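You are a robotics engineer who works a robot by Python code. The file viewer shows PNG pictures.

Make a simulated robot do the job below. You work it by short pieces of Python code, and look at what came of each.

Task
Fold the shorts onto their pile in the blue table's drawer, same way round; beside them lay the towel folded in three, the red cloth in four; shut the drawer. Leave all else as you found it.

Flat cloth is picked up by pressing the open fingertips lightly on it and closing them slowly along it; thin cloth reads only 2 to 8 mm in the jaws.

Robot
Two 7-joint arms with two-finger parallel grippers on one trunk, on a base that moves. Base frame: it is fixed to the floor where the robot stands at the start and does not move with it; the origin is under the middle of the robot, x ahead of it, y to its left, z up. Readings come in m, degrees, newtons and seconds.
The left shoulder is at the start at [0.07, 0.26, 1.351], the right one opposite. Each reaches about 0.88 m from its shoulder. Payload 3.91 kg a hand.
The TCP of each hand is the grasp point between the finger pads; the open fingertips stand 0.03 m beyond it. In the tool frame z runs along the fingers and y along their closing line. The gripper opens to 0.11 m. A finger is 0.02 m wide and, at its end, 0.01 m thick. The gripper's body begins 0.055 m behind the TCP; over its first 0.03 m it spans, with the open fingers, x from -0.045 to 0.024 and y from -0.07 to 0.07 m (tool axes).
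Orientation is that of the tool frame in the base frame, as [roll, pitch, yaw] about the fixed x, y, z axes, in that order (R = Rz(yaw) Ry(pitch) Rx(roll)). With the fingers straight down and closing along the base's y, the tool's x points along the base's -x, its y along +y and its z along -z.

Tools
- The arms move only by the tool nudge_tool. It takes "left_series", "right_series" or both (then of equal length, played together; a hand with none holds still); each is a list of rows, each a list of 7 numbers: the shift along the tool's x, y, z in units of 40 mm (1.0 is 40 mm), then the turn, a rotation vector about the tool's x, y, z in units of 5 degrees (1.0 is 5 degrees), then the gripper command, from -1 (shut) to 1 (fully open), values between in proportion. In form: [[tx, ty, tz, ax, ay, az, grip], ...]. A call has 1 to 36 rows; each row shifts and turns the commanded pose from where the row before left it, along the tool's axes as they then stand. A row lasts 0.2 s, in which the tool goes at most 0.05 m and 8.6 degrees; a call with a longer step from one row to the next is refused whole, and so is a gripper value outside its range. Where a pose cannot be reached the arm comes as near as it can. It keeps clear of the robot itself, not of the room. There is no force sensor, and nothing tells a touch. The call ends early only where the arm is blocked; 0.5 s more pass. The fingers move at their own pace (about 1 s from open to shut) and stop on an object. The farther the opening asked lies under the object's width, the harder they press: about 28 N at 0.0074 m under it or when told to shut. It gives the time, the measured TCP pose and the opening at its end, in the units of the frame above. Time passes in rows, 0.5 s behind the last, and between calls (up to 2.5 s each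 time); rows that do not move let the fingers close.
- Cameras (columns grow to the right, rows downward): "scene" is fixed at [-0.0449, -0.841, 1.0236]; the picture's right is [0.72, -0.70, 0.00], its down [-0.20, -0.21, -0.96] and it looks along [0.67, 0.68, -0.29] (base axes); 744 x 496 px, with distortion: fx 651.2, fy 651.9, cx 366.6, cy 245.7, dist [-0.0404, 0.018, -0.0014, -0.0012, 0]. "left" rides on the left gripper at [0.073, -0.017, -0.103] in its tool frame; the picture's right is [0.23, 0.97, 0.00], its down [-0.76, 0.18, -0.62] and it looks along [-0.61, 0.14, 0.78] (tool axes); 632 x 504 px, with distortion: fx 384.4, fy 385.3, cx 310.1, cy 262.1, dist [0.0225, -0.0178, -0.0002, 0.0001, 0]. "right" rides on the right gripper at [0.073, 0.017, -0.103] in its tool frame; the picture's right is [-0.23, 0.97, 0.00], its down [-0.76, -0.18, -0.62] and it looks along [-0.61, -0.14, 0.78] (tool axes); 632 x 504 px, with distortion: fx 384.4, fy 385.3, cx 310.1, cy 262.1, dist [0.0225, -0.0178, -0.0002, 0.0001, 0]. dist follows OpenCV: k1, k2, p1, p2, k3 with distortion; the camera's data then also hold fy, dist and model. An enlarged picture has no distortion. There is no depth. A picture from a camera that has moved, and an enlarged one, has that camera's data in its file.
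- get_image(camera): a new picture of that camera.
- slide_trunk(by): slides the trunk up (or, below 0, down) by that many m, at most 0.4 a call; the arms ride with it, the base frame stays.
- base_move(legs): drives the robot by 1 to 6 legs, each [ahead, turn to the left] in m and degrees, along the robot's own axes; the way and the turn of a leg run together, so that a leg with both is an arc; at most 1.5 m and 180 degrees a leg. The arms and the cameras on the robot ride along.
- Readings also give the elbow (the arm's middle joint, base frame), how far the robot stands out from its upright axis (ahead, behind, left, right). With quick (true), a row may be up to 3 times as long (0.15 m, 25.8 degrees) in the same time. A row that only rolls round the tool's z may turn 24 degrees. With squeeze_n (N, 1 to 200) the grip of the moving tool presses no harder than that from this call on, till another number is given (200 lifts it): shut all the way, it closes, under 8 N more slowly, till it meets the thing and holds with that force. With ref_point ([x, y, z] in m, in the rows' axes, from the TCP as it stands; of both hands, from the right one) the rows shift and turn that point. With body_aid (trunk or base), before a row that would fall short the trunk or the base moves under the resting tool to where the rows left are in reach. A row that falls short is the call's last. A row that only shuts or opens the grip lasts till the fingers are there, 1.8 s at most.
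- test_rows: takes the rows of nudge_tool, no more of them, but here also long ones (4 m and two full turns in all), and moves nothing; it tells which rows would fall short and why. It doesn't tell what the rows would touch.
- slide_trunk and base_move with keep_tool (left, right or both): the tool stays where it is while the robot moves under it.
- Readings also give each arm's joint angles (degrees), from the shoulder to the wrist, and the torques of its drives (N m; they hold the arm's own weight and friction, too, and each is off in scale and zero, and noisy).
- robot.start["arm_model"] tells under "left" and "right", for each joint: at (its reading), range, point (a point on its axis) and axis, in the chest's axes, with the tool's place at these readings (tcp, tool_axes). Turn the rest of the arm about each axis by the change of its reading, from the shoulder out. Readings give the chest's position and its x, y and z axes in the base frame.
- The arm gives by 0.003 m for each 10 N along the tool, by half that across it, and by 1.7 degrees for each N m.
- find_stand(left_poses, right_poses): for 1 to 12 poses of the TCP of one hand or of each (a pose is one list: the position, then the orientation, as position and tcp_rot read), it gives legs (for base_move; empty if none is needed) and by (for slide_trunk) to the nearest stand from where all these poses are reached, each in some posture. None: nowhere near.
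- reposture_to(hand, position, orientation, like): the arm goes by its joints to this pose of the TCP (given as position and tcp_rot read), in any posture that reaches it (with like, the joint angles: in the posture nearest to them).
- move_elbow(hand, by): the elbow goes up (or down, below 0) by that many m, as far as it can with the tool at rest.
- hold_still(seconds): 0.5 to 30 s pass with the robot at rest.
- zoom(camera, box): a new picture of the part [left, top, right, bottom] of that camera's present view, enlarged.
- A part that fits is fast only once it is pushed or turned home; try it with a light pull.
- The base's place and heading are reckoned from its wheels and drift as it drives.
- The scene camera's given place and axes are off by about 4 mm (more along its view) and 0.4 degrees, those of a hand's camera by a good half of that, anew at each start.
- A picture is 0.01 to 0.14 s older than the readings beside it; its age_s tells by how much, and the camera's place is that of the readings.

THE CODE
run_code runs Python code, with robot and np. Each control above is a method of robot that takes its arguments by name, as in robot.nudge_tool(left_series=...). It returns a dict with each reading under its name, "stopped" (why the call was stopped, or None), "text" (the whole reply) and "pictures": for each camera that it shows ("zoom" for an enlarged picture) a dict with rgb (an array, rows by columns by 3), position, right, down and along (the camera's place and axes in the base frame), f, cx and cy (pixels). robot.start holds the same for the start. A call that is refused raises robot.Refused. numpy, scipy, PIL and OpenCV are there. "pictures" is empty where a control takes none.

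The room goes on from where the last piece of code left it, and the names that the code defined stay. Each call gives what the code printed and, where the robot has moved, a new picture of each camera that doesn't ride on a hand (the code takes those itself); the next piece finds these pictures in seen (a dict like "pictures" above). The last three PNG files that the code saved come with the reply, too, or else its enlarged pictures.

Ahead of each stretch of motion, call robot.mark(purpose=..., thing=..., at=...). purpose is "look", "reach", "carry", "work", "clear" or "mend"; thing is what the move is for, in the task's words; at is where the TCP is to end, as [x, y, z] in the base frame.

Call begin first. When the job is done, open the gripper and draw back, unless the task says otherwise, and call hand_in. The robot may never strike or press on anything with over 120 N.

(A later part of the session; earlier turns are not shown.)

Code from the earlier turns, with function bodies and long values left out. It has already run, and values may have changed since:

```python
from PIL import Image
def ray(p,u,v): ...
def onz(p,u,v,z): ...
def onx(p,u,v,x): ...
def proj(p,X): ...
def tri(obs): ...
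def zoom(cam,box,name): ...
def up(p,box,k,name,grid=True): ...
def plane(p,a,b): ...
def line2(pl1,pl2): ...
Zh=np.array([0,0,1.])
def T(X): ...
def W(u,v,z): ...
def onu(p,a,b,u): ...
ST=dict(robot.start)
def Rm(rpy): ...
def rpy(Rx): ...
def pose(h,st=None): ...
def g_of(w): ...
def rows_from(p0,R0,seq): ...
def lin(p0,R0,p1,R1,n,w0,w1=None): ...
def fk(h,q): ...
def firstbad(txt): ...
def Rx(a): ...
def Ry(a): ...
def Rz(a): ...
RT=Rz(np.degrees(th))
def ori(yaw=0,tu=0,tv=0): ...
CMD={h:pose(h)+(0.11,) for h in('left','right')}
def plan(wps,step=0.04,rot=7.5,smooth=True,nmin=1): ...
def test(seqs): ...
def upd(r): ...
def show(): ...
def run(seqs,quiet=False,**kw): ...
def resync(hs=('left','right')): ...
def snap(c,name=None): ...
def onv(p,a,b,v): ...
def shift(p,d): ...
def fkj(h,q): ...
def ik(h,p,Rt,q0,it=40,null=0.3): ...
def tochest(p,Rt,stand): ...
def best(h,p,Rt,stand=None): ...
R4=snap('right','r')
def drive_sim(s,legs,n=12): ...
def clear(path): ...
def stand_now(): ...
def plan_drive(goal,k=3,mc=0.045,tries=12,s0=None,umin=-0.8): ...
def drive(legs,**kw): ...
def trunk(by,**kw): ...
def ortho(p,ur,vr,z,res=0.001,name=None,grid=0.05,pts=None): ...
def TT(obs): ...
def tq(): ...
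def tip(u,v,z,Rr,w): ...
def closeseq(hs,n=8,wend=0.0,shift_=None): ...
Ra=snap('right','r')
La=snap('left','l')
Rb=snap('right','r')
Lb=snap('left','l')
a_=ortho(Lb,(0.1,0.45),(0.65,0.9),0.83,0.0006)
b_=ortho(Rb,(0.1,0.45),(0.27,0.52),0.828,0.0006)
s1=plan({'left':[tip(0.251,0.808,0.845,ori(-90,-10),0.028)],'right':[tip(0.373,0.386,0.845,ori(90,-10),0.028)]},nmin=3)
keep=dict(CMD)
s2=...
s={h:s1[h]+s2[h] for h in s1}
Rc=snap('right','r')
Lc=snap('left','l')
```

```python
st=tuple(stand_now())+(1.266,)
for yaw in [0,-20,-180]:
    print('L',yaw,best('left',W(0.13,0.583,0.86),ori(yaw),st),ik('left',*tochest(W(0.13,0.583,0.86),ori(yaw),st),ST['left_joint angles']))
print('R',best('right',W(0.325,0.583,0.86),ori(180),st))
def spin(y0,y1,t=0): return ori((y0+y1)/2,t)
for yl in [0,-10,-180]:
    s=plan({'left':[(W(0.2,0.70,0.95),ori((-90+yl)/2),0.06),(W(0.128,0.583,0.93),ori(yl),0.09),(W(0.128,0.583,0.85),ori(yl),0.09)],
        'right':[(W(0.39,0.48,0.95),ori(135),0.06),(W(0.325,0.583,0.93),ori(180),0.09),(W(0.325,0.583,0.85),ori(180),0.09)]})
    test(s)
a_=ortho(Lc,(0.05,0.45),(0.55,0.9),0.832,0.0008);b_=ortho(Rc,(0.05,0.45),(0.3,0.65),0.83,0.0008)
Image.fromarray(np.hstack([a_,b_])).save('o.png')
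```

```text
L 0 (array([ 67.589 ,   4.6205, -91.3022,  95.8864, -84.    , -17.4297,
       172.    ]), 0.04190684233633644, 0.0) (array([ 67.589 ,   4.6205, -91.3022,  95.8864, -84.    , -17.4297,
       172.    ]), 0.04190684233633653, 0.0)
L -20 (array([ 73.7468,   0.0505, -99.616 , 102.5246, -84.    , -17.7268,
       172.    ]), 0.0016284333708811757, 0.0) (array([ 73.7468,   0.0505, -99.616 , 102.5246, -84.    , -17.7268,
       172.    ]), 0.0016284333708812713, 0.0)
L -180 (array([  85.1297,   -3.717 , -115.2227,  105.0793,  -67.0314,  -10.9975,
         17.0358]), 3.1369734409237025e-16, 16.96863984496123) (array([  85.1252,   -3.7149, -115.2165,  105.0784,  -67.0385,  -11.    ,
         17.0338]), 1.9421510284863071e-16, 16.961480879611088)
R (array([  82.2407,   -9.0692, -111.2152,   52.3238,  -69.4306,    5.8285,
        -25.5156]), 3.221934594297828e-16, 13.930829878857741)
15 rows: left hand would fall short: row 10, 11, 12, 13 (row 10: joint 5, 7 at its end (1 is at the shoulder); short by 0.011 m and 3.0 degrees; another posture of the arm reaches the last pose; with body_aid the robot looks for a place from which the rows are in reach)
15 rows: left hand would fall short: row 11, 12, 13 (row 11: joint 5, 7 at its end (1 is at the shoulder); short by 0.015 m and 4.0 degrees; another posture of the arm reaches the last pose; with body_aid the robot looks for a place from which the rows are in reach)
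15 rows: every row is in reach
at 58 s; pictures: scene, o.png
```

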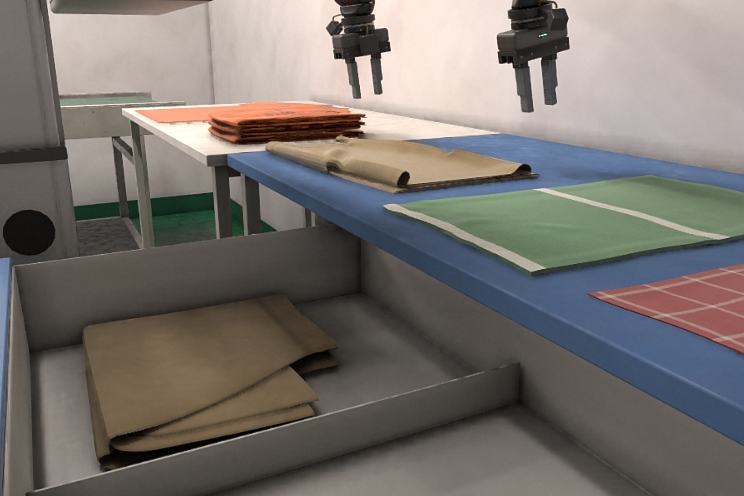

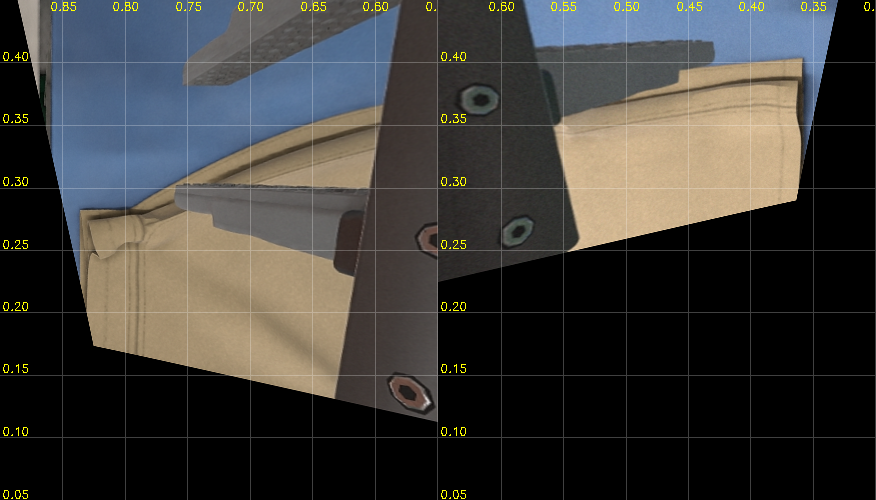

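```python
robot.mark(purpose='reach',thing='shorts',at=[float(x) for x in W(0.128,0.583,0.86)])
s=plan({'left':[(W(0.2,0.70,0.955),ori(-135),0.06),(W(0.128,0.583,0.93),ori(-180),0.09)],
        'right':[(W(0.39,0.48,0.955),ori(135),0.06),(W(0.325,0.583,0.93),ori(180),0.09)]})
if test(s): run(s)
Rd=snap('right','r');Ld=snap('left','l')
a_=ortho(Ld,(0.0,0.42),(0.35,0.85),0.833,0.001);b_=ortho(Rd,(0.0,0.42),(0.35,0.85),0.833,0.001)
Image.fromarray(np.hstack([a_,b_])).save('o.png')
```

```text
13 rows: every row is in reach
left uvz [0.1294 0.583  0.9295] err mm [ 1.4  0.  -0.5] rot err 0.35 w 0.0899 q [96.9, -4.6, -114.3, 113.0, -64.6, -2.8, 25.2] elb [0.1985 0.7813 1.299 ]
right uvz [0.3263 0.583  0.9299] err mm [ 1.3  0.  -0.1] rot err 0.14 w 0.0899 q [97.6, -9.4, -125.7, 67.3, -57.9, 20.4, -9.4] elb [0.1955 0.4062 1.298 ]
t 60.8 robot uv [-0.2468  0.5743] hd 0.6 chest z 1.2664 stopped None
at 61 s; pictures: scene, r.png, l.png, o.png
```

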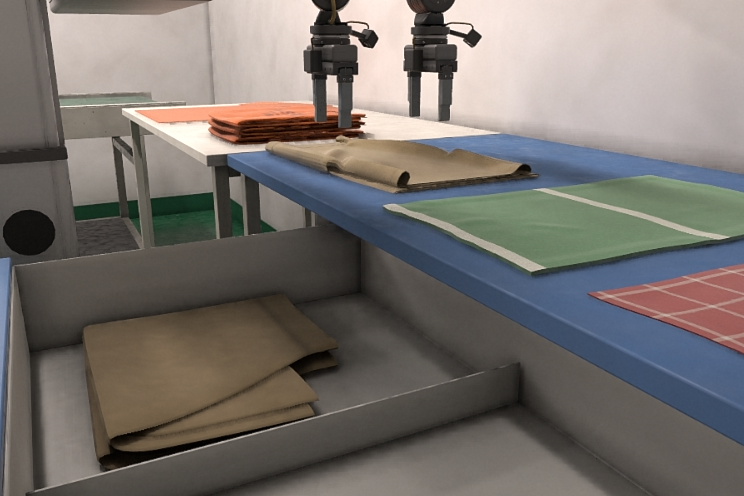

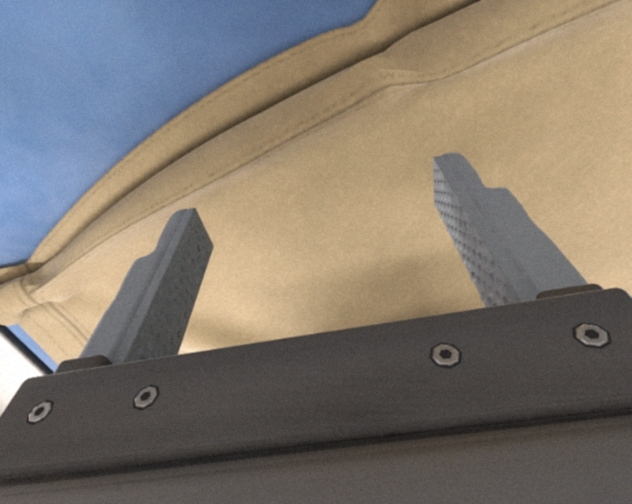

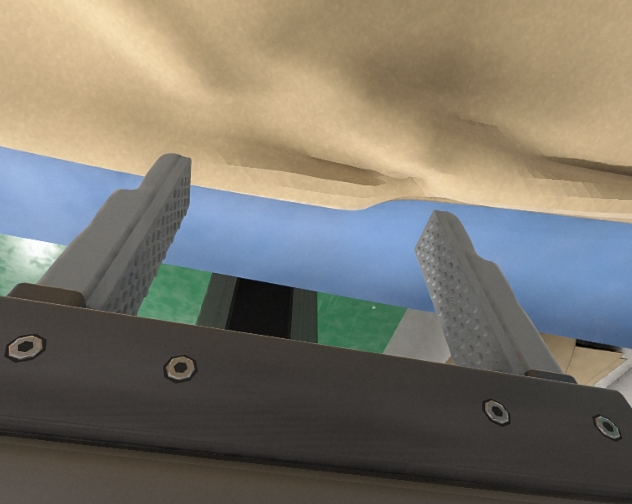

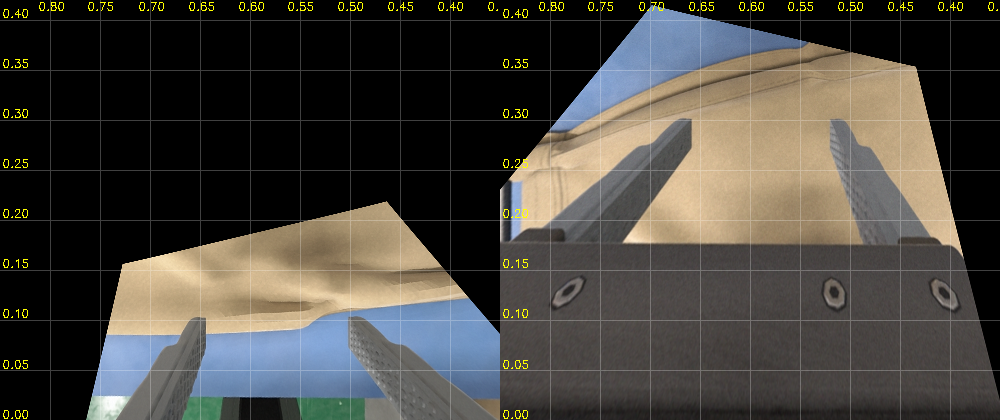

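```python
s=plan({'left':[tip(0.134,0.585,0.85,ori(-180),0.085),tip(0.134,0.585,0.8245,ori(-180),0.085)],
        'right':[tip(0.317,0.585,0.85,ori(180),0.085),tip(0.317,0.585,0.8245,ori(180),0.085)]},step=0.018)
tq()
if test(s): run(s);tq()
_=zoom('scene',[290,110,490,200],'z')
```

```text
tqL [17.97, 1.85, 6.19, 0.39, 0.05, -0.11, 0.03] tqR [22.51, 1.69, 4.65, -2.86, 0.12, -0.01, 0.04]
5 rows: every row is in reach
left uvz [0.1348 0.5848 0.8552] err mm [ 0.8 -0.2  0.7] rot err 0.0 w 0.0857 q [88.5, -5.6, -121.1, 105.1, -60.3, -9.1, 18.3] elb [0.1981 0.7759 1.24  ]
right uvz [0.3187 0.5852 0.8556] err mm [1.7 0.2 1.1] rot err 0.14 w 0.086 q [87.5, -10.7, -125.2, 59.9, -58.1, 14.2, -14.1] elb [0.1931 0.4139 1.232 ]
t 62.3 robot uv [-0.2468  0.5743] hd 0.6 chest z 1.2657 stopped None
tqL [17.14, 0.62, 5.22, 0.21, 0.13, -0.21, -0.06] tqR [20.82, -0.29, 4.09, -1.76, 0.19, 0.11, 0.03]
at 62 s; pictures: scene, z.png
```

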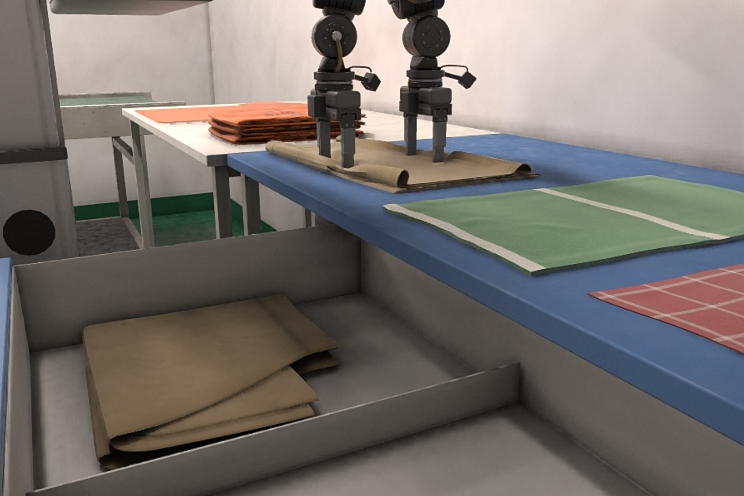

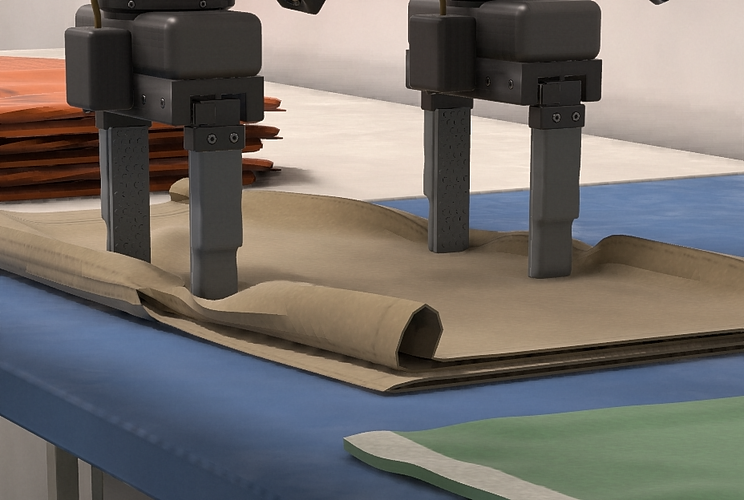

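```python
s0={h:[(CMD[h][0]-0.0015*Zh,CMD[h][1],CMD[h][2])] for h in('left','right')}
for h in s0: keep[h]=CMD[h];CMD[h]=s0[h][0]
s1=closeseq(['left','right'],12);CMD.update(keep)
run({h:s0[h]+s1[h] for h in s0});tq()
Re=snap('right','r');Le=snap('left','l');_=zoom('scene',[290,110,490,200],'z')
```

```text
left uvz [0.1352 0.584  0.8552] err mm [ 1.2 -1.   2.2] rot err 0.47 w 0.0101 q [88.4, -5.4, -120.9, 105.3, -60.2, -9.7, 18.5] elb [0.1987 0.7772 1.239 ]
right uvz [0.3182 0.5849 0.8547] err mm [ 1.2 -0.1  1.7] rot err 0.36 w 0.0081 q [87.4, -10.6, -125.2, 60.1, -57.9, 14.0, -14.3] elb [0.1931 0.4139 1.231 ]
t 72.2 robot uv [-0.2468  0.5743] hd 0.6 chest z 1.2655 stopped None
tqL [16.32, 0.5, 4.31, 1.0, -0.32, 0.3, -0.01] tqR [20.4, -0.61, 3.82, -2.25, 0.47, -0.08, 0.0]
at 72 s; pictures: scene, r.png, l.png, z.png
```

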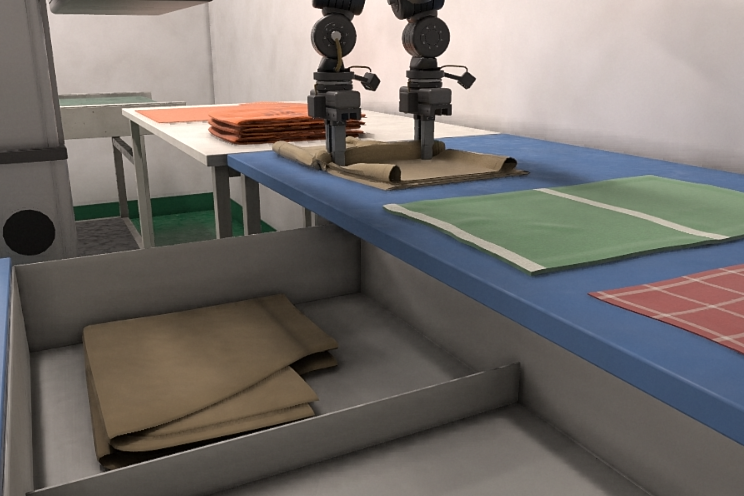

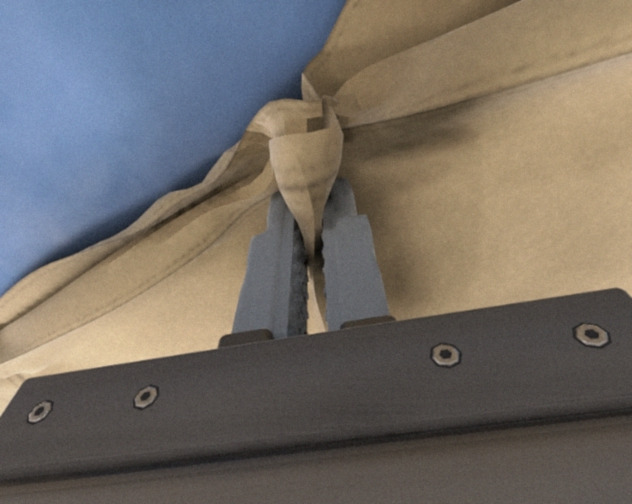

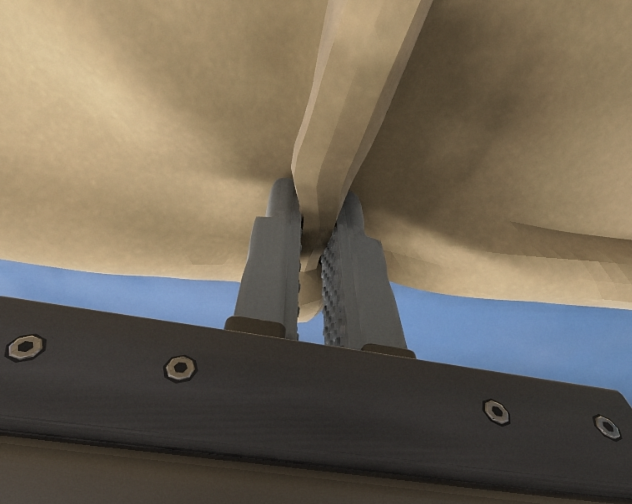

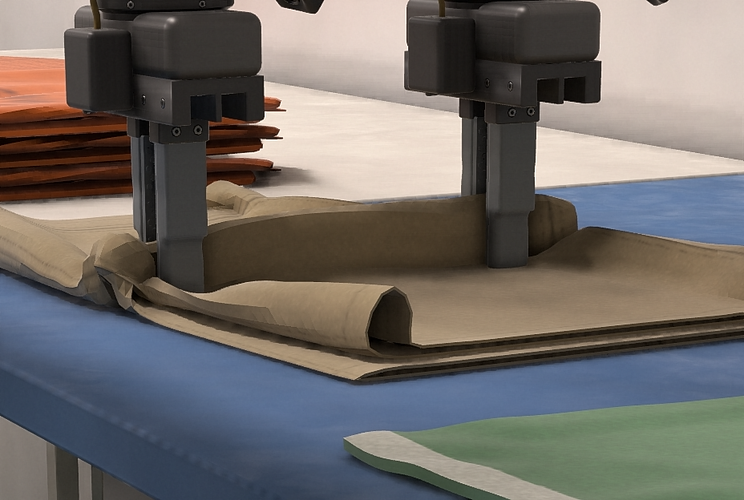

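```python
print(T(onz(snap('scene'),386,189,.824)))
_=zoom('right',[200,30,420,230],'z0')
robot.mark(purpose='carry',thing='shorts',at=[float(x) for x in W(-0.32,0.32,0.74)])
s=plan({'left':[tip(0.134,0.585,0.89,ori(-180),0)],'right':[tip(0.317,0.585,0.89,ori(180),0)]},step=0.015)
run(s)
Re=snap('right','r');_=zoom('scene',[270,95,550,205],'z')
```

```text
[0.1127 0.3649 0.824 ]
left uvz [0.1356 0.585  0.9199] err mm [ 1.6 -0.  -0.1] rot err 0.24 w 0.0098 q [95.7, -4.1, -115.0, 111.5, -64.4, -3.5, 23.3] elb [0.1998 0.7838 1.29  ]
right uvz [0.3188 0.5855 0.9196] err mm [ 1.8  0.5 -0.4] rot err 0.36 w 0.0076 q [94.5, -8.2, -120.4, 67.2, -62.4, 15.6, -11.8] elb [0.1986 0.3998 1.279 ]
t 73.7 robot uv [-0.2468  0.5743] hd 0.6 chest z 1.2655 stopped None
at 74 s; pictures: scene, z0.png, r.png, z.png
```

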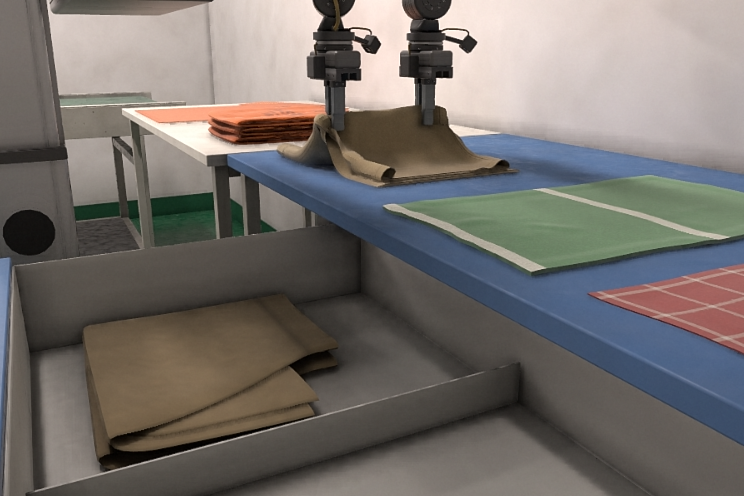

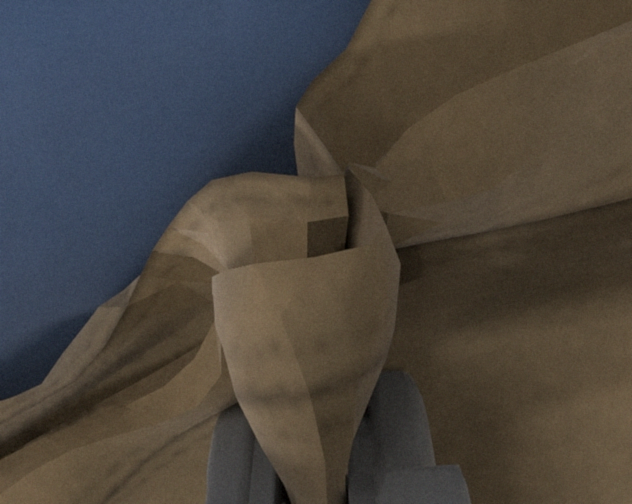

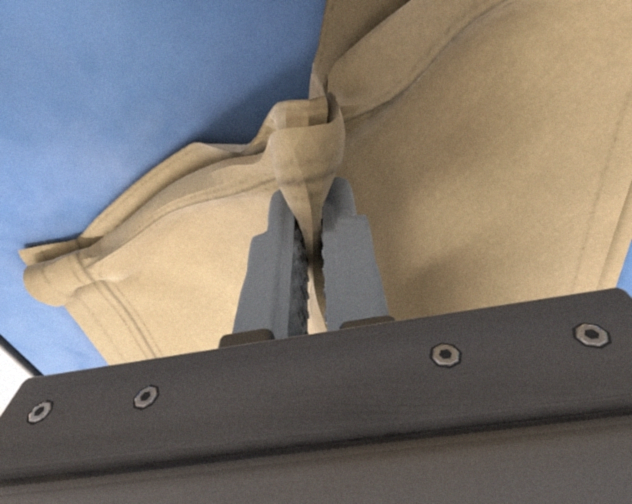

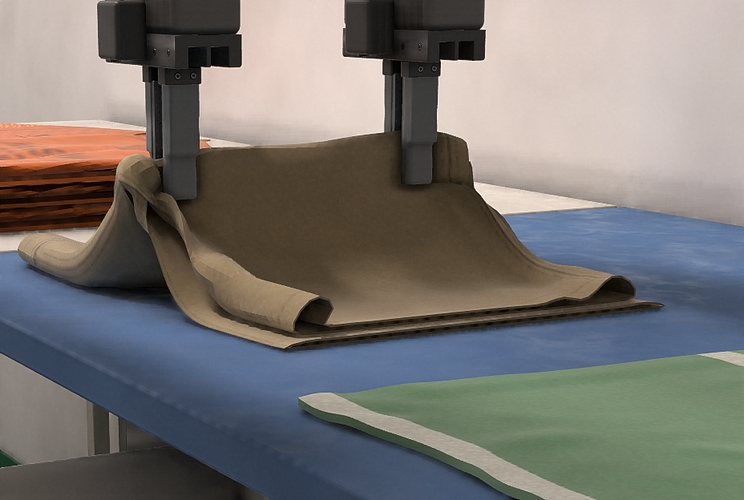

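```python
def as_now(pw,fut):
    """a pose meant for a future stand (u,v,hd,z), expressed for the present stand"""
    p,Rr,w=pw;pc,Rc=tochest(p,Rr,fut);s=stand_now();Rn=RT@Rz(s[2])
    return (W(s[0],s[1],ST['chest position'][2])+Rn@pc,Rn@Rc,w)
legsP=[[-0.16,-50]];pth=drive_sim(stand_now(),legsP);print(pth[-1],clear(pth))
fut=tuple(pth[-1])+(1.266,)
upL=tip(0.134,0.585,1.075,ori(-180),0);upR=tip(0.317,0.585,1.075,ori(180),0)
def pair(u,z,t=0,vl=0.318,d=0.183,w=0): return tip(u,vl,z,ori(90,t),w),tip(u,vl-d,z,ori(90,t),w)
ps=[pair(-0.07,1.0),pair(-0.07,0.90),pair(-0.2,0.79,10),pair(-0.29,0.73,20)]
test(plan({'left':[upL]+[as_now(p[0],fut) for p in ps],'right':[upR]+[as_now(p[1],fut) for p in ps]}))
run(plan({'left':[upL],'right':[upR]},step=0.022))
_=zoom('scene',[250,0,560,205],'z');Rf=snap('right','r');Lf=snap('left','l')
```

```text
[ -0.388    0.6384 -49.4   ] 0.05308837276290455
25 rows: left hand would fall short: row 23, 24, 25 (row 23: joint 2, 5 at its end (1 is at the shoulder); short by 0.026 m and 3.0 degrees; no clear posture reaches the last pose from here; it does with the tool turned by [-28.0, 7.0, -7.0] degrees about the base axes; with body_aid the robot looks for a place from which the rows are in reach)
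left uvz [0.1355 0.5854 1.1051] err mm [1.5 0.4 0.1] rot err 0.17 w 0.0098 q [117.5, 1.1, -99.4, 118.1, -68.9, 20.2, 28.2] elb [0.1637 0.8154 1.436 ]
right uvz [0.3186 0.5855 1.1048] err mm [ 1.6  0.5 -0.2] rot err 0.37 w 0.0076 q [115.3, -6.7, -115.9, 72.8, -69.5, 32.2, -10.3] elb [0.1699 0.3909 1.412 ]
t 76.1 robot uv [-0.2468  0.5743] hd 0.6 chest z 1.2652 stopped None
at 77 s; pictures: scene, z.png, r.png, l.png
```

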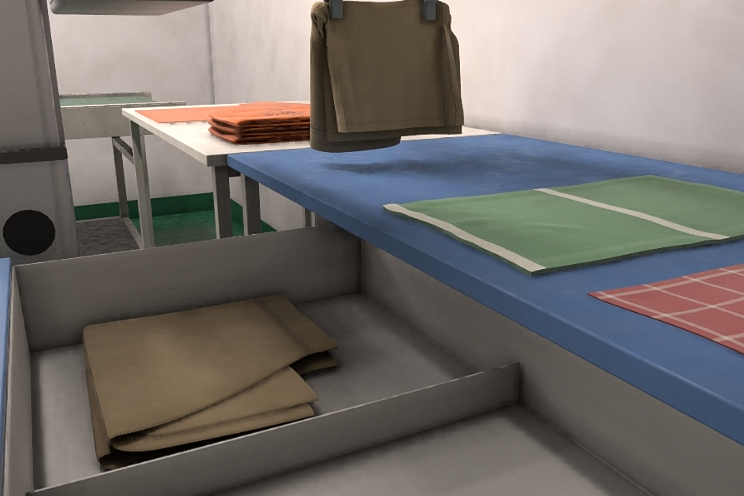

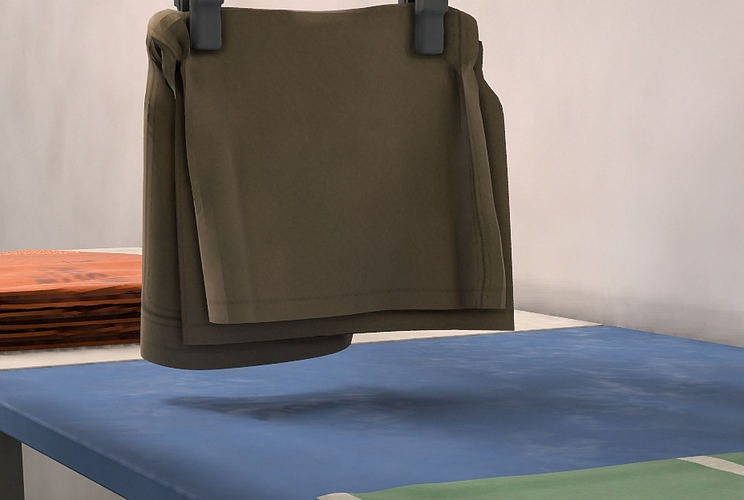

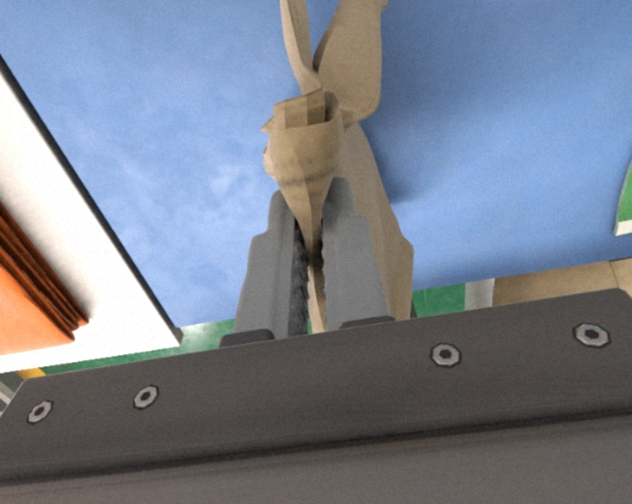

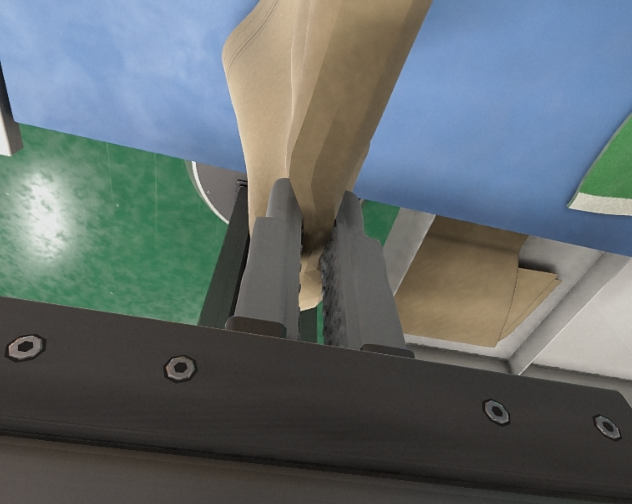

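```python
import io,contextlib
def qtest(seqs):
    f=io.StringIO()
    with contextlib.redirect_stdout(f): ok=test(seqs)
    return ok,f.getvalue().strip()
Sh=snap('scene')
for n,(q,v) in dict(waistL=((311,147),0.60),waistR=((400,143),0.60),hemInLow=((326,141),0.575),hemOutLow=((463,134),0.575),hemInTop=((337,132),0.56),hemOutTop=((458,125),0.56),spineL=((313,8),0.585),spineR=((448,8),0.585)).items(): print(n,T(onv(Sh,*q,v)))
ps=[pair(-0.06,1.0),pair(-0.06,0.90),pair(-0.2,0.78,10),pair(-0.28,0.725,20)]
for lg in [[[-0.18,-60]],[[-0.22,-55]],[[-0.22,-62]],[[-0.25,-50]],[[-0.2,0],[0,-55]],[[-0.25,0],[0,-45]],[[-0.25,0],[0,-55]]]:
    pth=drive_sim(stand_now(),lg)
    for z in [1.266]:
        fut=tuple(pth[-1])+(z,)
        ok,t=qtest(plan({'left':[as_now(p[0],fut) for p in ps],'right':[as_now(p[1],fut) for p in ps]}))
        print(lg,pth[-1],z,t[:150])
```

```text
waistL [0.0905 0.6    0.8569]
waistR [0.2704 0.6    0.8525]
hemInLow [0.1086 0.575  0.8693]
hemOutLow [0.3956 0.575  0.8652]
hemInTop [0.1229 0.56   0.8856]
hemOutTop [0.3727 0.56   0.885 ]
spineL [0.0939 0.585  1.0868]
spineR [0.3585 0.585  1.0938]
[[-0.18, -60]] [ -0.3966   0.6588 -59.4   ] 1.266 16 rows: left hand would fall short: row 15, 16 (row 15: the arm would meet the robot's body; short by 0.004 m and 0.0 degrees; no clear posture reach
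[[-0.22, -55]] [ -0.4356   0.6701 -54.4   ] 1.266 16 rows: left hand would fall short: row 16 (row 16: the arm would meet the robot's body; short by 0.036 m and 4.0 degrees; no clear posture reaches t
[[-0.22, -62]] [ -0.4275   0.6804 -61.4   ] 1.266 18 rows: left hand would fall short: row 18 (row 18: the arm would meet the robot's body; short by 0.016 m and 2.0 degrees; no clear posture reaches t
[[-0.25, -50]] [ -0.4674   0.6744 -49.4   ] 1.266 16 rows: left hand would fall short: row 15, 16 (row 15: the arm would meet the robot's body; short by 0.004 m and 0.0 degrees; no clear posture reach
[[-0.2, 0], [0, -55]] [ -0.4468   0.5723 -54.4   ] 1.266 17 rows: left hand would fall short: row 17 (row 17: the arm would meet the robot's body; short by 0.017 m and 2.0 degrees; another posture of the arm
[[-0.25, 0], [0, -45]] [ -0.4968   0.5717 -44.4   ] 1.266 16 rows: left hand would fall short: row 16 (row 16: the arm would meet the robot's body; short by 0.015 m and 1.0 degrees; another posture of the arm
[[-0.25, 0], [0, -55]] [ -0.4968   0.5717 -54.4   ] 1.266 20 rows: right hand would fall short: row 4, 5, 6, 7 (row 4: joint 2 at its end (1 is at the shoulder); short by 0.007 m and 2.0 degrees; another post
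at 81 s; pictures: scene
```

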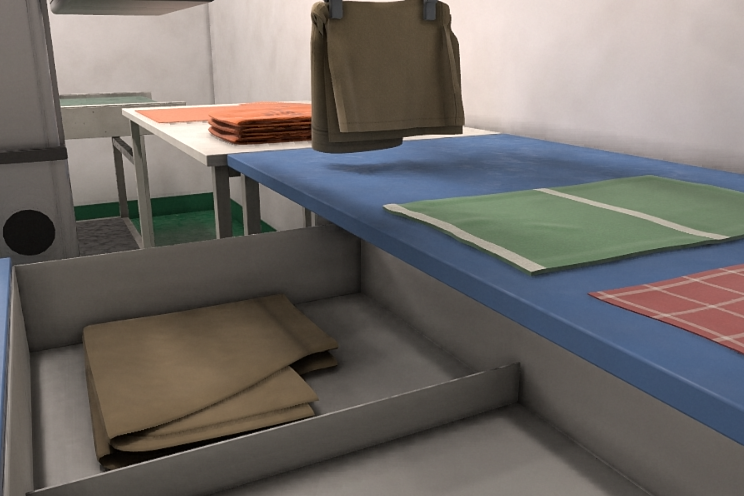

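```python
ps=[pair(-0.06,1.0),pair(-0.06,0.90),pair(-0.2,0.78,10),pair(-0.29,0.72,20)]
for lg in [[[-0.20,-60]],[[-0.24,-60]],[[-0.28,-55]],[[-0.30,-45]],[[-0.34,-45]],[[-0.38,-35]]]:
    pth=drive_sim(stand_now(),lg)
    for z in [1.266,1.2,1.14]:
        fut=tuple(pth[-1])+(z,)
        ok,t=qtest(plan({'left':[as_now(p[0],fut) for p in ps],'right':[as_now(p[1],fut) for p in ps]}))
        print(lg,pth[-1],z,t[:130])
```

```text
[[-0.2, -60]] [ -0.4132   0.6681 -59.4   ] 1.266 17 rows: left hand would fall short: row 16, 17 (row 16: the arm would meet the robot's body; short by 0.004 m and 0.0 degrees; no
[[-0.2, -60]] [ -0.4132   0.6681 -59.4   ] 1.2 18 rows: left hand would fall short: row 17, 18 (row 17: joint 2, 5 at its end (1 is at the shoulder); short by 0.005 m and 1.0 de
[[-0.2, -60]] [ -0.4132   0.6681 -59.4   ] 1.14 20 rows: left hand would fall short: row 19, 20 (row 19: joint 2, 5 at its end (1 is at the shoulder); short by 0.008 m and 1.0 de
[[-0.24, -60]] [ -0.4465   0.6869 -59.4   ] 1.266 19 rows: left hand would fall short: row 19 (row 19: the arm would meet the robot's body; short by 0.023 m and 2.0 degrees; no cle
[[-0.24, -60]] [ -0.4465   0.6869 -59.4   ] 1.2 20 rows: left hand would fall short: row 20 (row 20: joint 2, 5 at its end (1 is at the shoulder); short by 0.016 m and 2.0 degree
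[[-0.24, -60]] [ -0.4465   0.6869 -59.4   ] 1.14 21 rows: left hand would fall short: row 21 (row 21: joint 2, 5 at its end (1 is at the shoulder); short by 0.016 m and 2.0 degree
[[-0.28, -55]] [ -0.4871   0.6963 -54.4   ] 1.266 20 rows: left hand would fall short: row 20 (row 20: the arm would meet the robot's body; short by 0.024 m and 2.0 degrees; no cle
[[-0.28, -55]] [ -0.4871   0.6963 -54.4   ] 1.2 21 rows: left hand would fall short: row 21 (row 21: joint 2, 5 at its end (1 is at the shoulder); short by 0.012 m and 1.0 degree
[[-0.28, -55]] [ -0.4871   0.6963 -54.4   ] 1.14 22 rows: left hand would fall short: row 4, 5, 6, 7, 20, 21, 22 (row 4: the arm would meet the other arm; short by 0.009 m and 1.0
[[-0.3, -45]] [ -0.5181   0.6834 -44.4   ] 1.266 19 rows: left hand would fall short: row 18, 19 (row 18: the arm would meet the robot's body; short by 0.018 m and 2.0 degrees; no
[[-0.3, -45]] [ -0.5181   0.6834 -44.4   ] 1.2 19 rows: left hand would fall short: row 18, 19 (row 18: joint 2, 5 at its end (1 is at the shoulder); short by 0.006 m and 1.0 de
[[-0.3, -45]] [ -0.5181   0.6834 -44.4   ] 1.14 20 rows: left hand would fall short: row 5, 6, 7, 18, 19, 20 (row 5: the arm would meet the other arm; short by 0.02 m and 5.0 deg
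[[-0.34, -45]] [ -0.5543   0.6979 -44.4   ] 1.266 22 rows: left hand would fall short: row 5, 8, 11, 21, 22 (row 5: the arm would meet the other arm; short by 0.027 m and 5.0 degre
[[-0.34, -45]] [ -0.5543   0.6979 -44.4   ] 1.2 22 rows: left hand would fall short: row 4, 5, 6, 7, 8, 19, 20, 21, 22 (row 4: the arm would meet the other arm; short by 0.007 m 
[[-0.34, -45]] [ -0.5543   0.6979 -44.4   ] 1.14 23 rows: left hand would fall short: row 4, 5, 6, 7, 8, 20, 21, 22, 23 (row 4: the arm would meet the other arm; short by 0.023 m 
[[-0.38, -35]] [ -0.6048   0.6831 -34.4   ] 1.266 23 rows: left hand would fall short: row 5, 6, 7, 20, 21, 22, 23 (row 5: the arm would meet the other arm; short by 0.014 m and 2.
[[-0.38, -35]] [ -0.6048   0.6831 -34.4   ] 1.2 23 rows: left hand would fall short: row 5, 6, 7, 8, 9, 19, 20, 21, 22, 23 (row 5: the arm would meet the other arm; short by 0.02
[[-0.38, -35]] [ -0.6048   0.6831 -34.4   ] 1.14 24 rows: left hand would fall short: row 4, 5, 6, 7, 8, 9, 20, 21, 22, 23, 24 (row 4: the arm would meet the other arm; short by 0
at 83 s; pictures: scene
```

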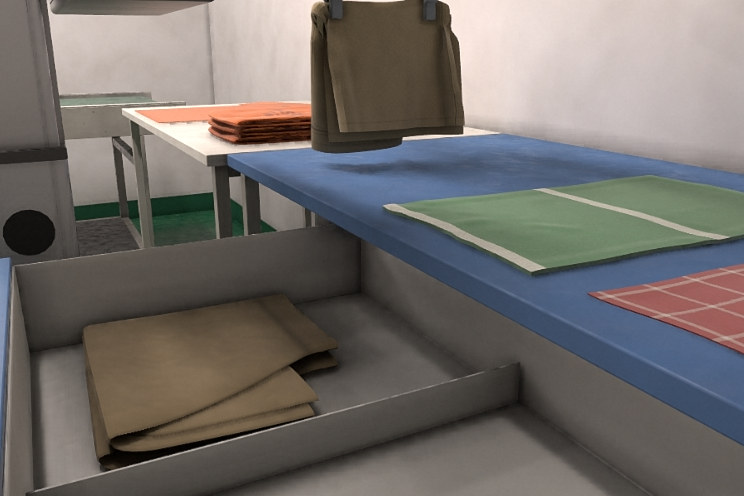

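```python
for sd in [(-0.45,0.57,-55),(-0.48,0.55,-52),(-0.50,0.50,-45),(-0.53,0.45,-35),(-0.56,0.38,-25),(-0.56,0.30,-10)]:
    for z,t_ in [(1.266,20),(1.266,10),(1.2,20)]:
        ps=[pair(-0.06,1.0),pair(-0.06,0.90),pair(-0.2,0.78,t_/2),pair(-0.29,0.72,t_),pair(-0.32,0.72,t_)]
        ok,t=qtest(plan({'left':[as_now(p[0],sd+(z,)) for p in ps],'right':[as_now(p[1],sd+(z,)) for p in ps]}))
        print(sd,z,t_,t[:140])
```

```text
(-0.45, 0.57, -55) 1.266 20 19 rows: left hand would fall short: row 18, 19 (row 18: the arm would meet the robot's body; short by 0.018 m and 2.0 degrees; another post
(-0.45, 0.57, -55) 1.266 10 19 rows: every row is in reach
(-0.45, 0.57, -55) 1.2 20 19 rows: left hand would fall short: row 18, 19 (row 18: joint 2, 5 at its end (1 is at the shoulder); short by 0.019 m and 2.0 degrees; the
(-0.48, 0.55, -52) 1.266 20 20 rows: left hand would fall short: row 19, 20 (row 19: the arm would meet the robot's body; short by 0.009 m and 1.0 degrees; another post
(-0.48, 0.55, -52) 1.266 10 20 rows: every row is in reach
(-0.48, 0.55, -52) 1.2 20 20 rows: left hand would fall short: row 19, 20 (row 19: joint 2, 5 at its end (1 is at the shoulder); short by 0.01 m and 1.0 degrees; the 
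(-0.5, 0.5, -45) 1.266 20 18 rows: left hand would fall short: row 17, 18 (row 17: the arm would meet the robot's body; short by 0.007 m and 1.0 degrees; another post
(-0.5, 0.5, -45) 1.266 10 18 rows: every row is in reach
(-0.5, 0.5, -45) 1.2 20 18 rows: left hand would fall short: row 17, 18 (row 17: joint 2, 5 at its end (1 is at the shoulder); short by 0.011 m and 1.0 degrees; the
(-0.53, 0.45, -35) 1.266 20 19 rows: left hand would fall short: row 18, 19 (row 18: the arm would meet the robot's body; short by 0.008 m and 1.0 degrees; another post
(-0.53, 0.45, -35) 1.266 10 18 rows: every row is in reach
(-0.53, 0.45, -35) 1.2 20 19 rows: left hand would fall short: row 18, 19 (row 18: joint 2, 5 at its end (1 is at the shoulder); short by 0.012 m and 1.0 degrees; the
(-0.56, 0.38, -25) 1.266 20 20 rows: left hand would fall short: row 20 (row 20: the arm would meet the robot's body; short by 0.025 m and 1.0 degrees; another posture 
(-0.56, 0.38, -25) 1.266 10 20 rows: every row is in reach
(-0.56, 0.38, -25) 1.2 20 21 rows: left hand would fall short: row 20, 21 (row 20: joint 2, 5 at its end (1 is at the shoulder); short by 0.006 m and 1.0 degrees; the
(-0.56, 0.3, -10) 1.266 20 22 rows: left hand would fall short: row 22 (row 22: the arm would meet the robot's body; short by 0.027 m and 1.0 degrees; another posture 
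(-0.56, 0.3, -10) 1.266 10 22 rows: every row is in reach
(-0.56, 0.3, -10) 1.2 20 23 rows: left hand would fall short: row 22, 23 (row 22: joint 2, 5 at its end (1 is at the shoulder); short by 0.009 m and 1.0 degrees; ano
at 83 s; pictures: scene
```

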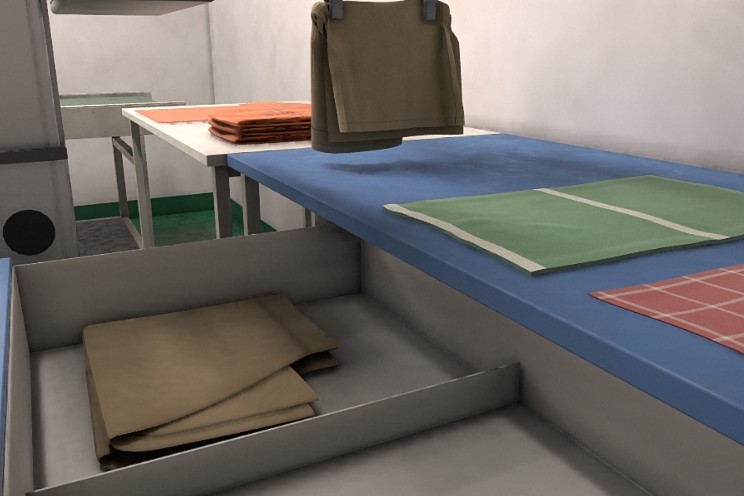

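```python
lg=[[-0.19,0],[-0.02,-56]];pth=drive_sim(stand_now(),lg);print(pth[-1],clear(pth))
robot.mark(purpose='carry',thing='shorts',at=[float(x) for x in W(-0.30,0.32,0.75)])
drive(lg)
pl,pr=pair(-0.075,1.0,vl=0.322)
s=plan({'left':[pl],'right':[pr]},step=0.025,rot=5)
if test(s): run(s)
Rg=snap('right','r');Lg=snap('left','l')
```

```text
[ -0.4538   0.5812 -55.4   ] 0.04773126530600702
left uvz [-0.2416  0.2728  1.1046] err mm [0. 0. 0.] rot err 0.0 w 0.0095 q [117.4, 1.3, -99.3, 118.5, -68.8, 19.7, 28.4] elb [-0.0324  0.3778  1.435 ]
right uvz [-0.1403  0.1195  1.1046] err mm [0. 0. 0.] rot err 0.0 w 0.0076 q [115.2, -6.8, -116.1, 72.4, -69.7, 32.5, -10.3] elb [-0.3834  0.1368  1.412 ]
t 87.3 robot uv [-0.4575  0.584 ] hd -56.0 chest z 1.2653 stopped None
8 rows: every row is in reach
left uvz [-0.0737  0.3228  1.03  ] err mm [1.3 0.8 0. ] rot err 0.51 w 0.0067 q [110.4, 25.1, -113.0, 124.6, -67.8, 7.5, -26.4] elb [0.0967 0.4675 1.379 ]
right uvz [-0.0749  0.1391  1.0301] err mm [0.1 0.1 0.1] rot err 0.37 w 0.0076 q [103.0, -20.2, -118.4, 48.0, -72.6, 30.8, 13.7] elb [-0.3158  0.1852  1.33  ]
t 90.3 robot uv [-0.4575  0.584 ] hd -56.0 chest z 1.2661 stopped None
at 91 s; pictures: scene, r.png, l.png
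```

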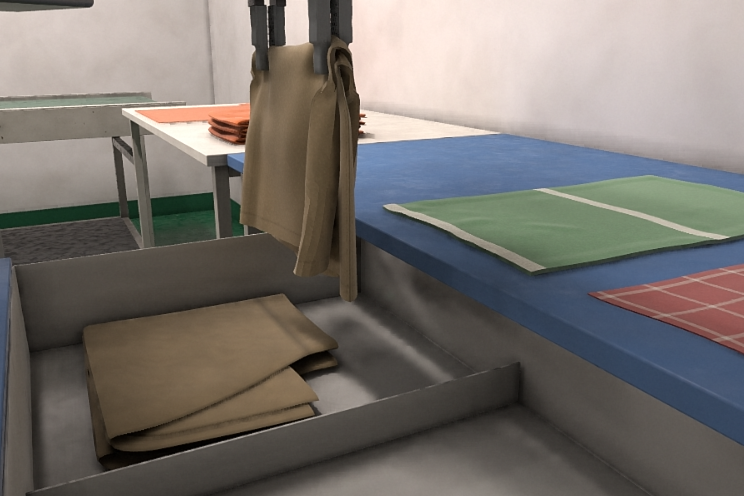

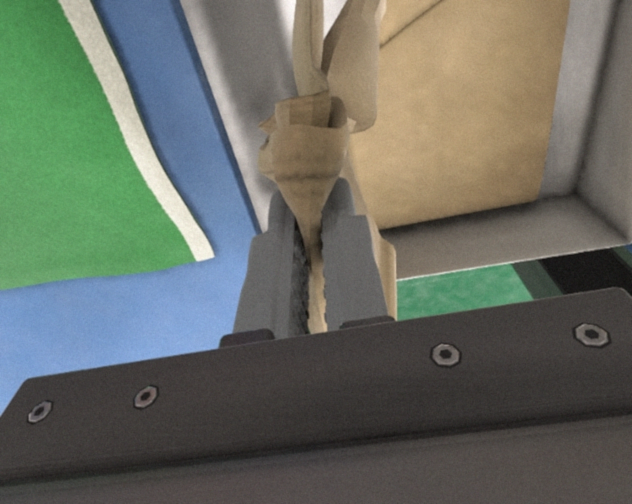

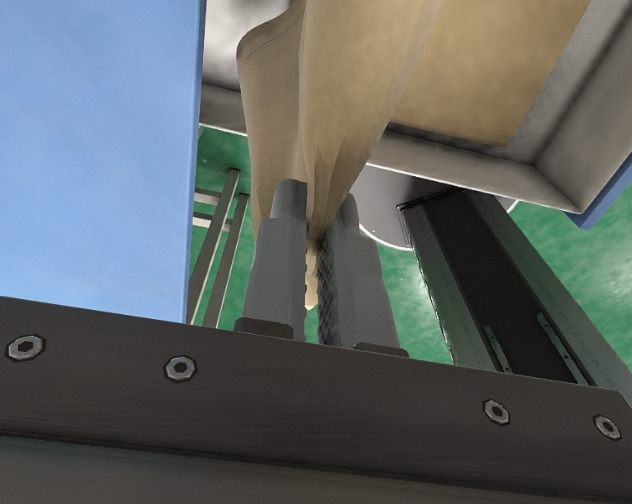

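```python
print('pile FL',T(onz(Lg,510,148,.689)),T(onz(Rg,539,200,.689)),'towel',T(onz(Rg,214,259,.825)),'drawer corner',T(onz(Lg,583,228,.785)),T(onz(R4,608,259,.785)))
print('table edge',T(onz(Lg,206,5,.82)),T(onz(Lg,188,320,.82)),T(onz(Rg,180,3,.82)),T(onz(Rg,259,225,.82)))
Zg=zoom('scene',[200,20,420,320],'z')
_=zoom('left',[200,0,460,330],'z2')
```

```text
pile FL [-0.3317  0.3698  0.689 ] [-0.3231  0.3743  0.689 ] towel [0.0587 0.279  0.825 ] drawer corner [-0.3974  0.4059  0.785 ] [-0.3993  0.3999  0.785 ]
table edge [0.005  0.2931 0.82  ] [0.0041 0.6092 0.82  ] [0.0014 0.0718 0.82  ] [0.0032 0.2529 0.82  ]
at 93 s; pictures: z.png, z2.png
```

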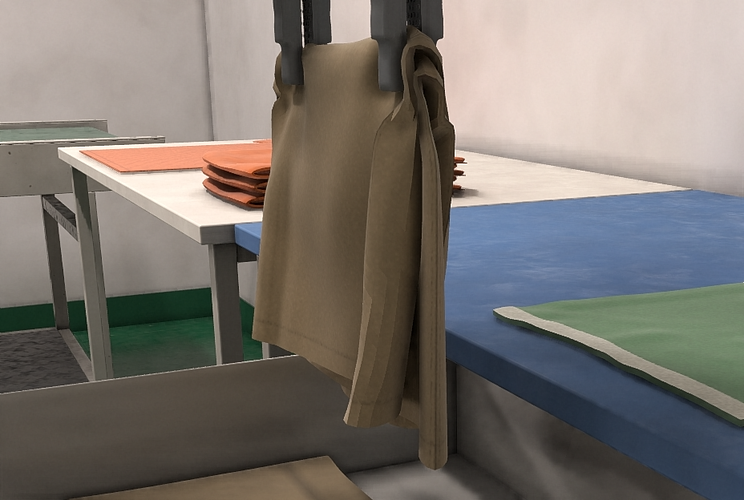

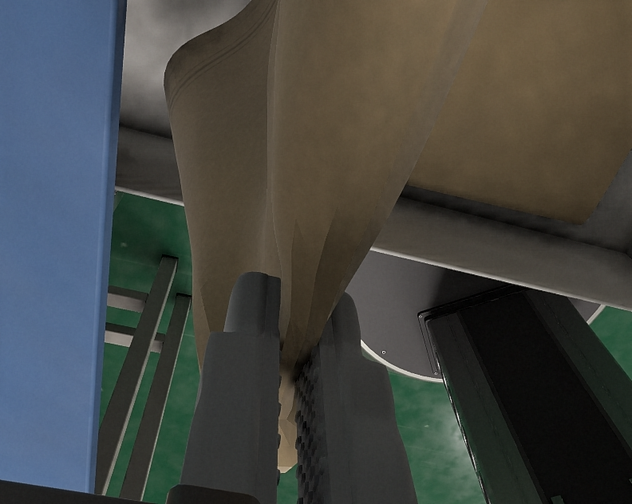

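```python
for t_ in [18,14,10]:
    ps=[pair(-0.06,0.925,0,vl=0.322),pair(-0.11,0.885,t_*.3,vl=0.322),pair(-0.17,0.835,t_*.6,vl=0.322),pair(-0.23,0.778,t_*.85,vl=0.322),pair(-0.283,0.728,t_,vl=0.322)]
    s=plan({'left':[p[0] for p in ps],'right':[p[1] for p in ps]},step=0.02)
    print(t_,end=' ')
    if test(s): run(s);break
Rh_=snap('right','r');Lh=snap('left','l');Zh_=zoom('scene',[50,250,380,476],'z')
```

```text
18 20 rows: right hand would fall short: row 2, 3 (row 2: joint 2 at its end (1 is at the shoulder); short by 0.009 m and 0.0 degrees; another posture of the arm reaches the last pose; with body_aid the robot looks for a place from which the rows are in reach)
14 20 rows: right hand would fall short: row 2, 3 (row 2: joint 2 at its end (1 is at the shoulder); short by 0.009 m and 0.0 degrees; another posture of the arm reaches the last pose; with body_aid the robot looks for a place from which the rows are in reach)
10 19 rows: right hand would fall short: row 2, 3 (row 2: joint 2 at its end (1 is at the shoulder); short by 0.009 m and 0.0 degrees; another posture of the arm reaches the last pose; with body_aid the robot looks for a place from which the rows are in reach)
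at 93 s; pictures: scene, r.png, l.png, z.png
```

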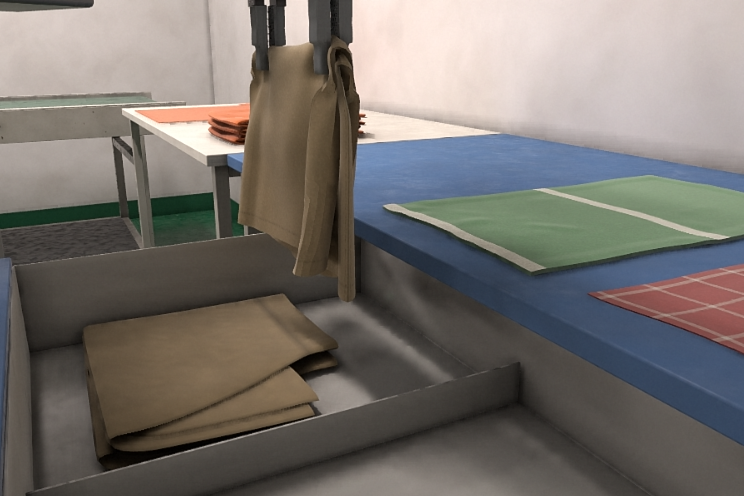

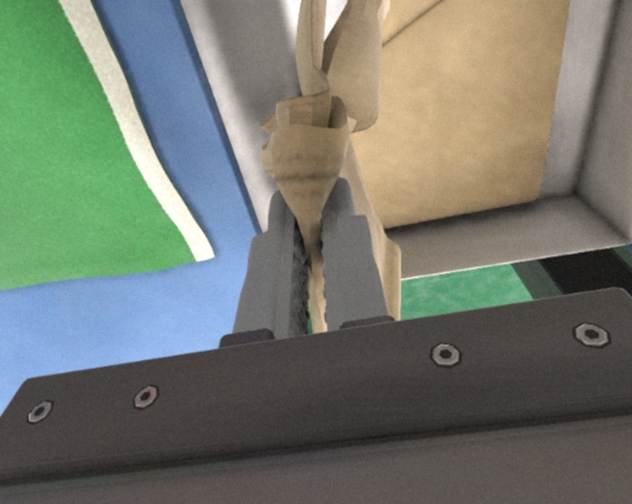

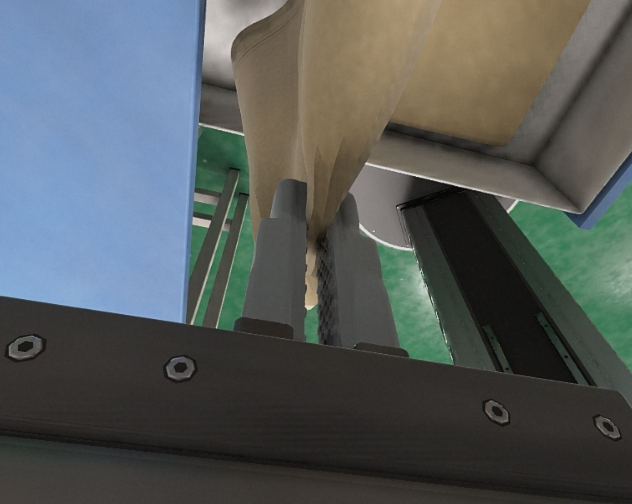

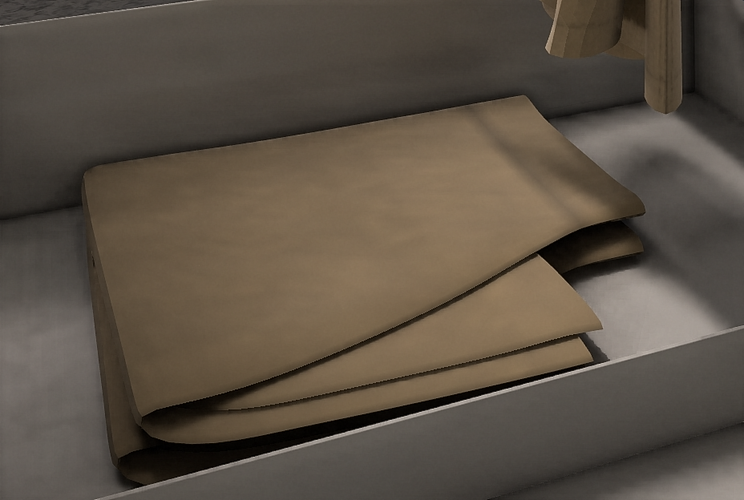

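```python
for t_ in [18,14,10]:
    ps=[pair(-0.065,0.925,7,vl=0.322),pair(-0.11,0.885,9,vl=0.322),pair(-0.17,0.835,t_*.7,vl=0.322),pair(-0.23,0.778,t_*.9,vl=0.322),pair(-0.283,0.728,t_,vl=0.322)]
    s=plan({'left':[p[0] for p in ps],'right':[p[1] for p in ps]},step=0.02)
    print(t_,end=' ')
    if test(s): run(s);break
Rh_=snap('right','r');Lh=snap('left','l');Zh_=zoom('scene',[50,250,380,476],'z')
```

```text
18 19 rows: every row is in reach
left uvz [-0.2915  0.3228  0.7571] err mm [0.8 0.8 0.6] rot err 0.17 w 0.0067 q [70.1, -23.5, -129.5, 90.9, -77.9, -20.4, -1.9] elb [-0.1736  0.3167  1.131 ]
right uvz [-0.2914  0.1391  0.7565] err mm [ 0.9  0.1 -0. ] rot err 0.1 w 0.0076 q [74.4, 20.9, -123.7, 97.9, -33.7, -24.1, 11.8] elb [-0.5339  0.032   1.15  ]
t 97.6 robot uv [-0.4575  0.584 ] hd -56.0 chest z 1.2643 stopped None
at 98 s; pictures: scene, r.png, l.png, z.png
```

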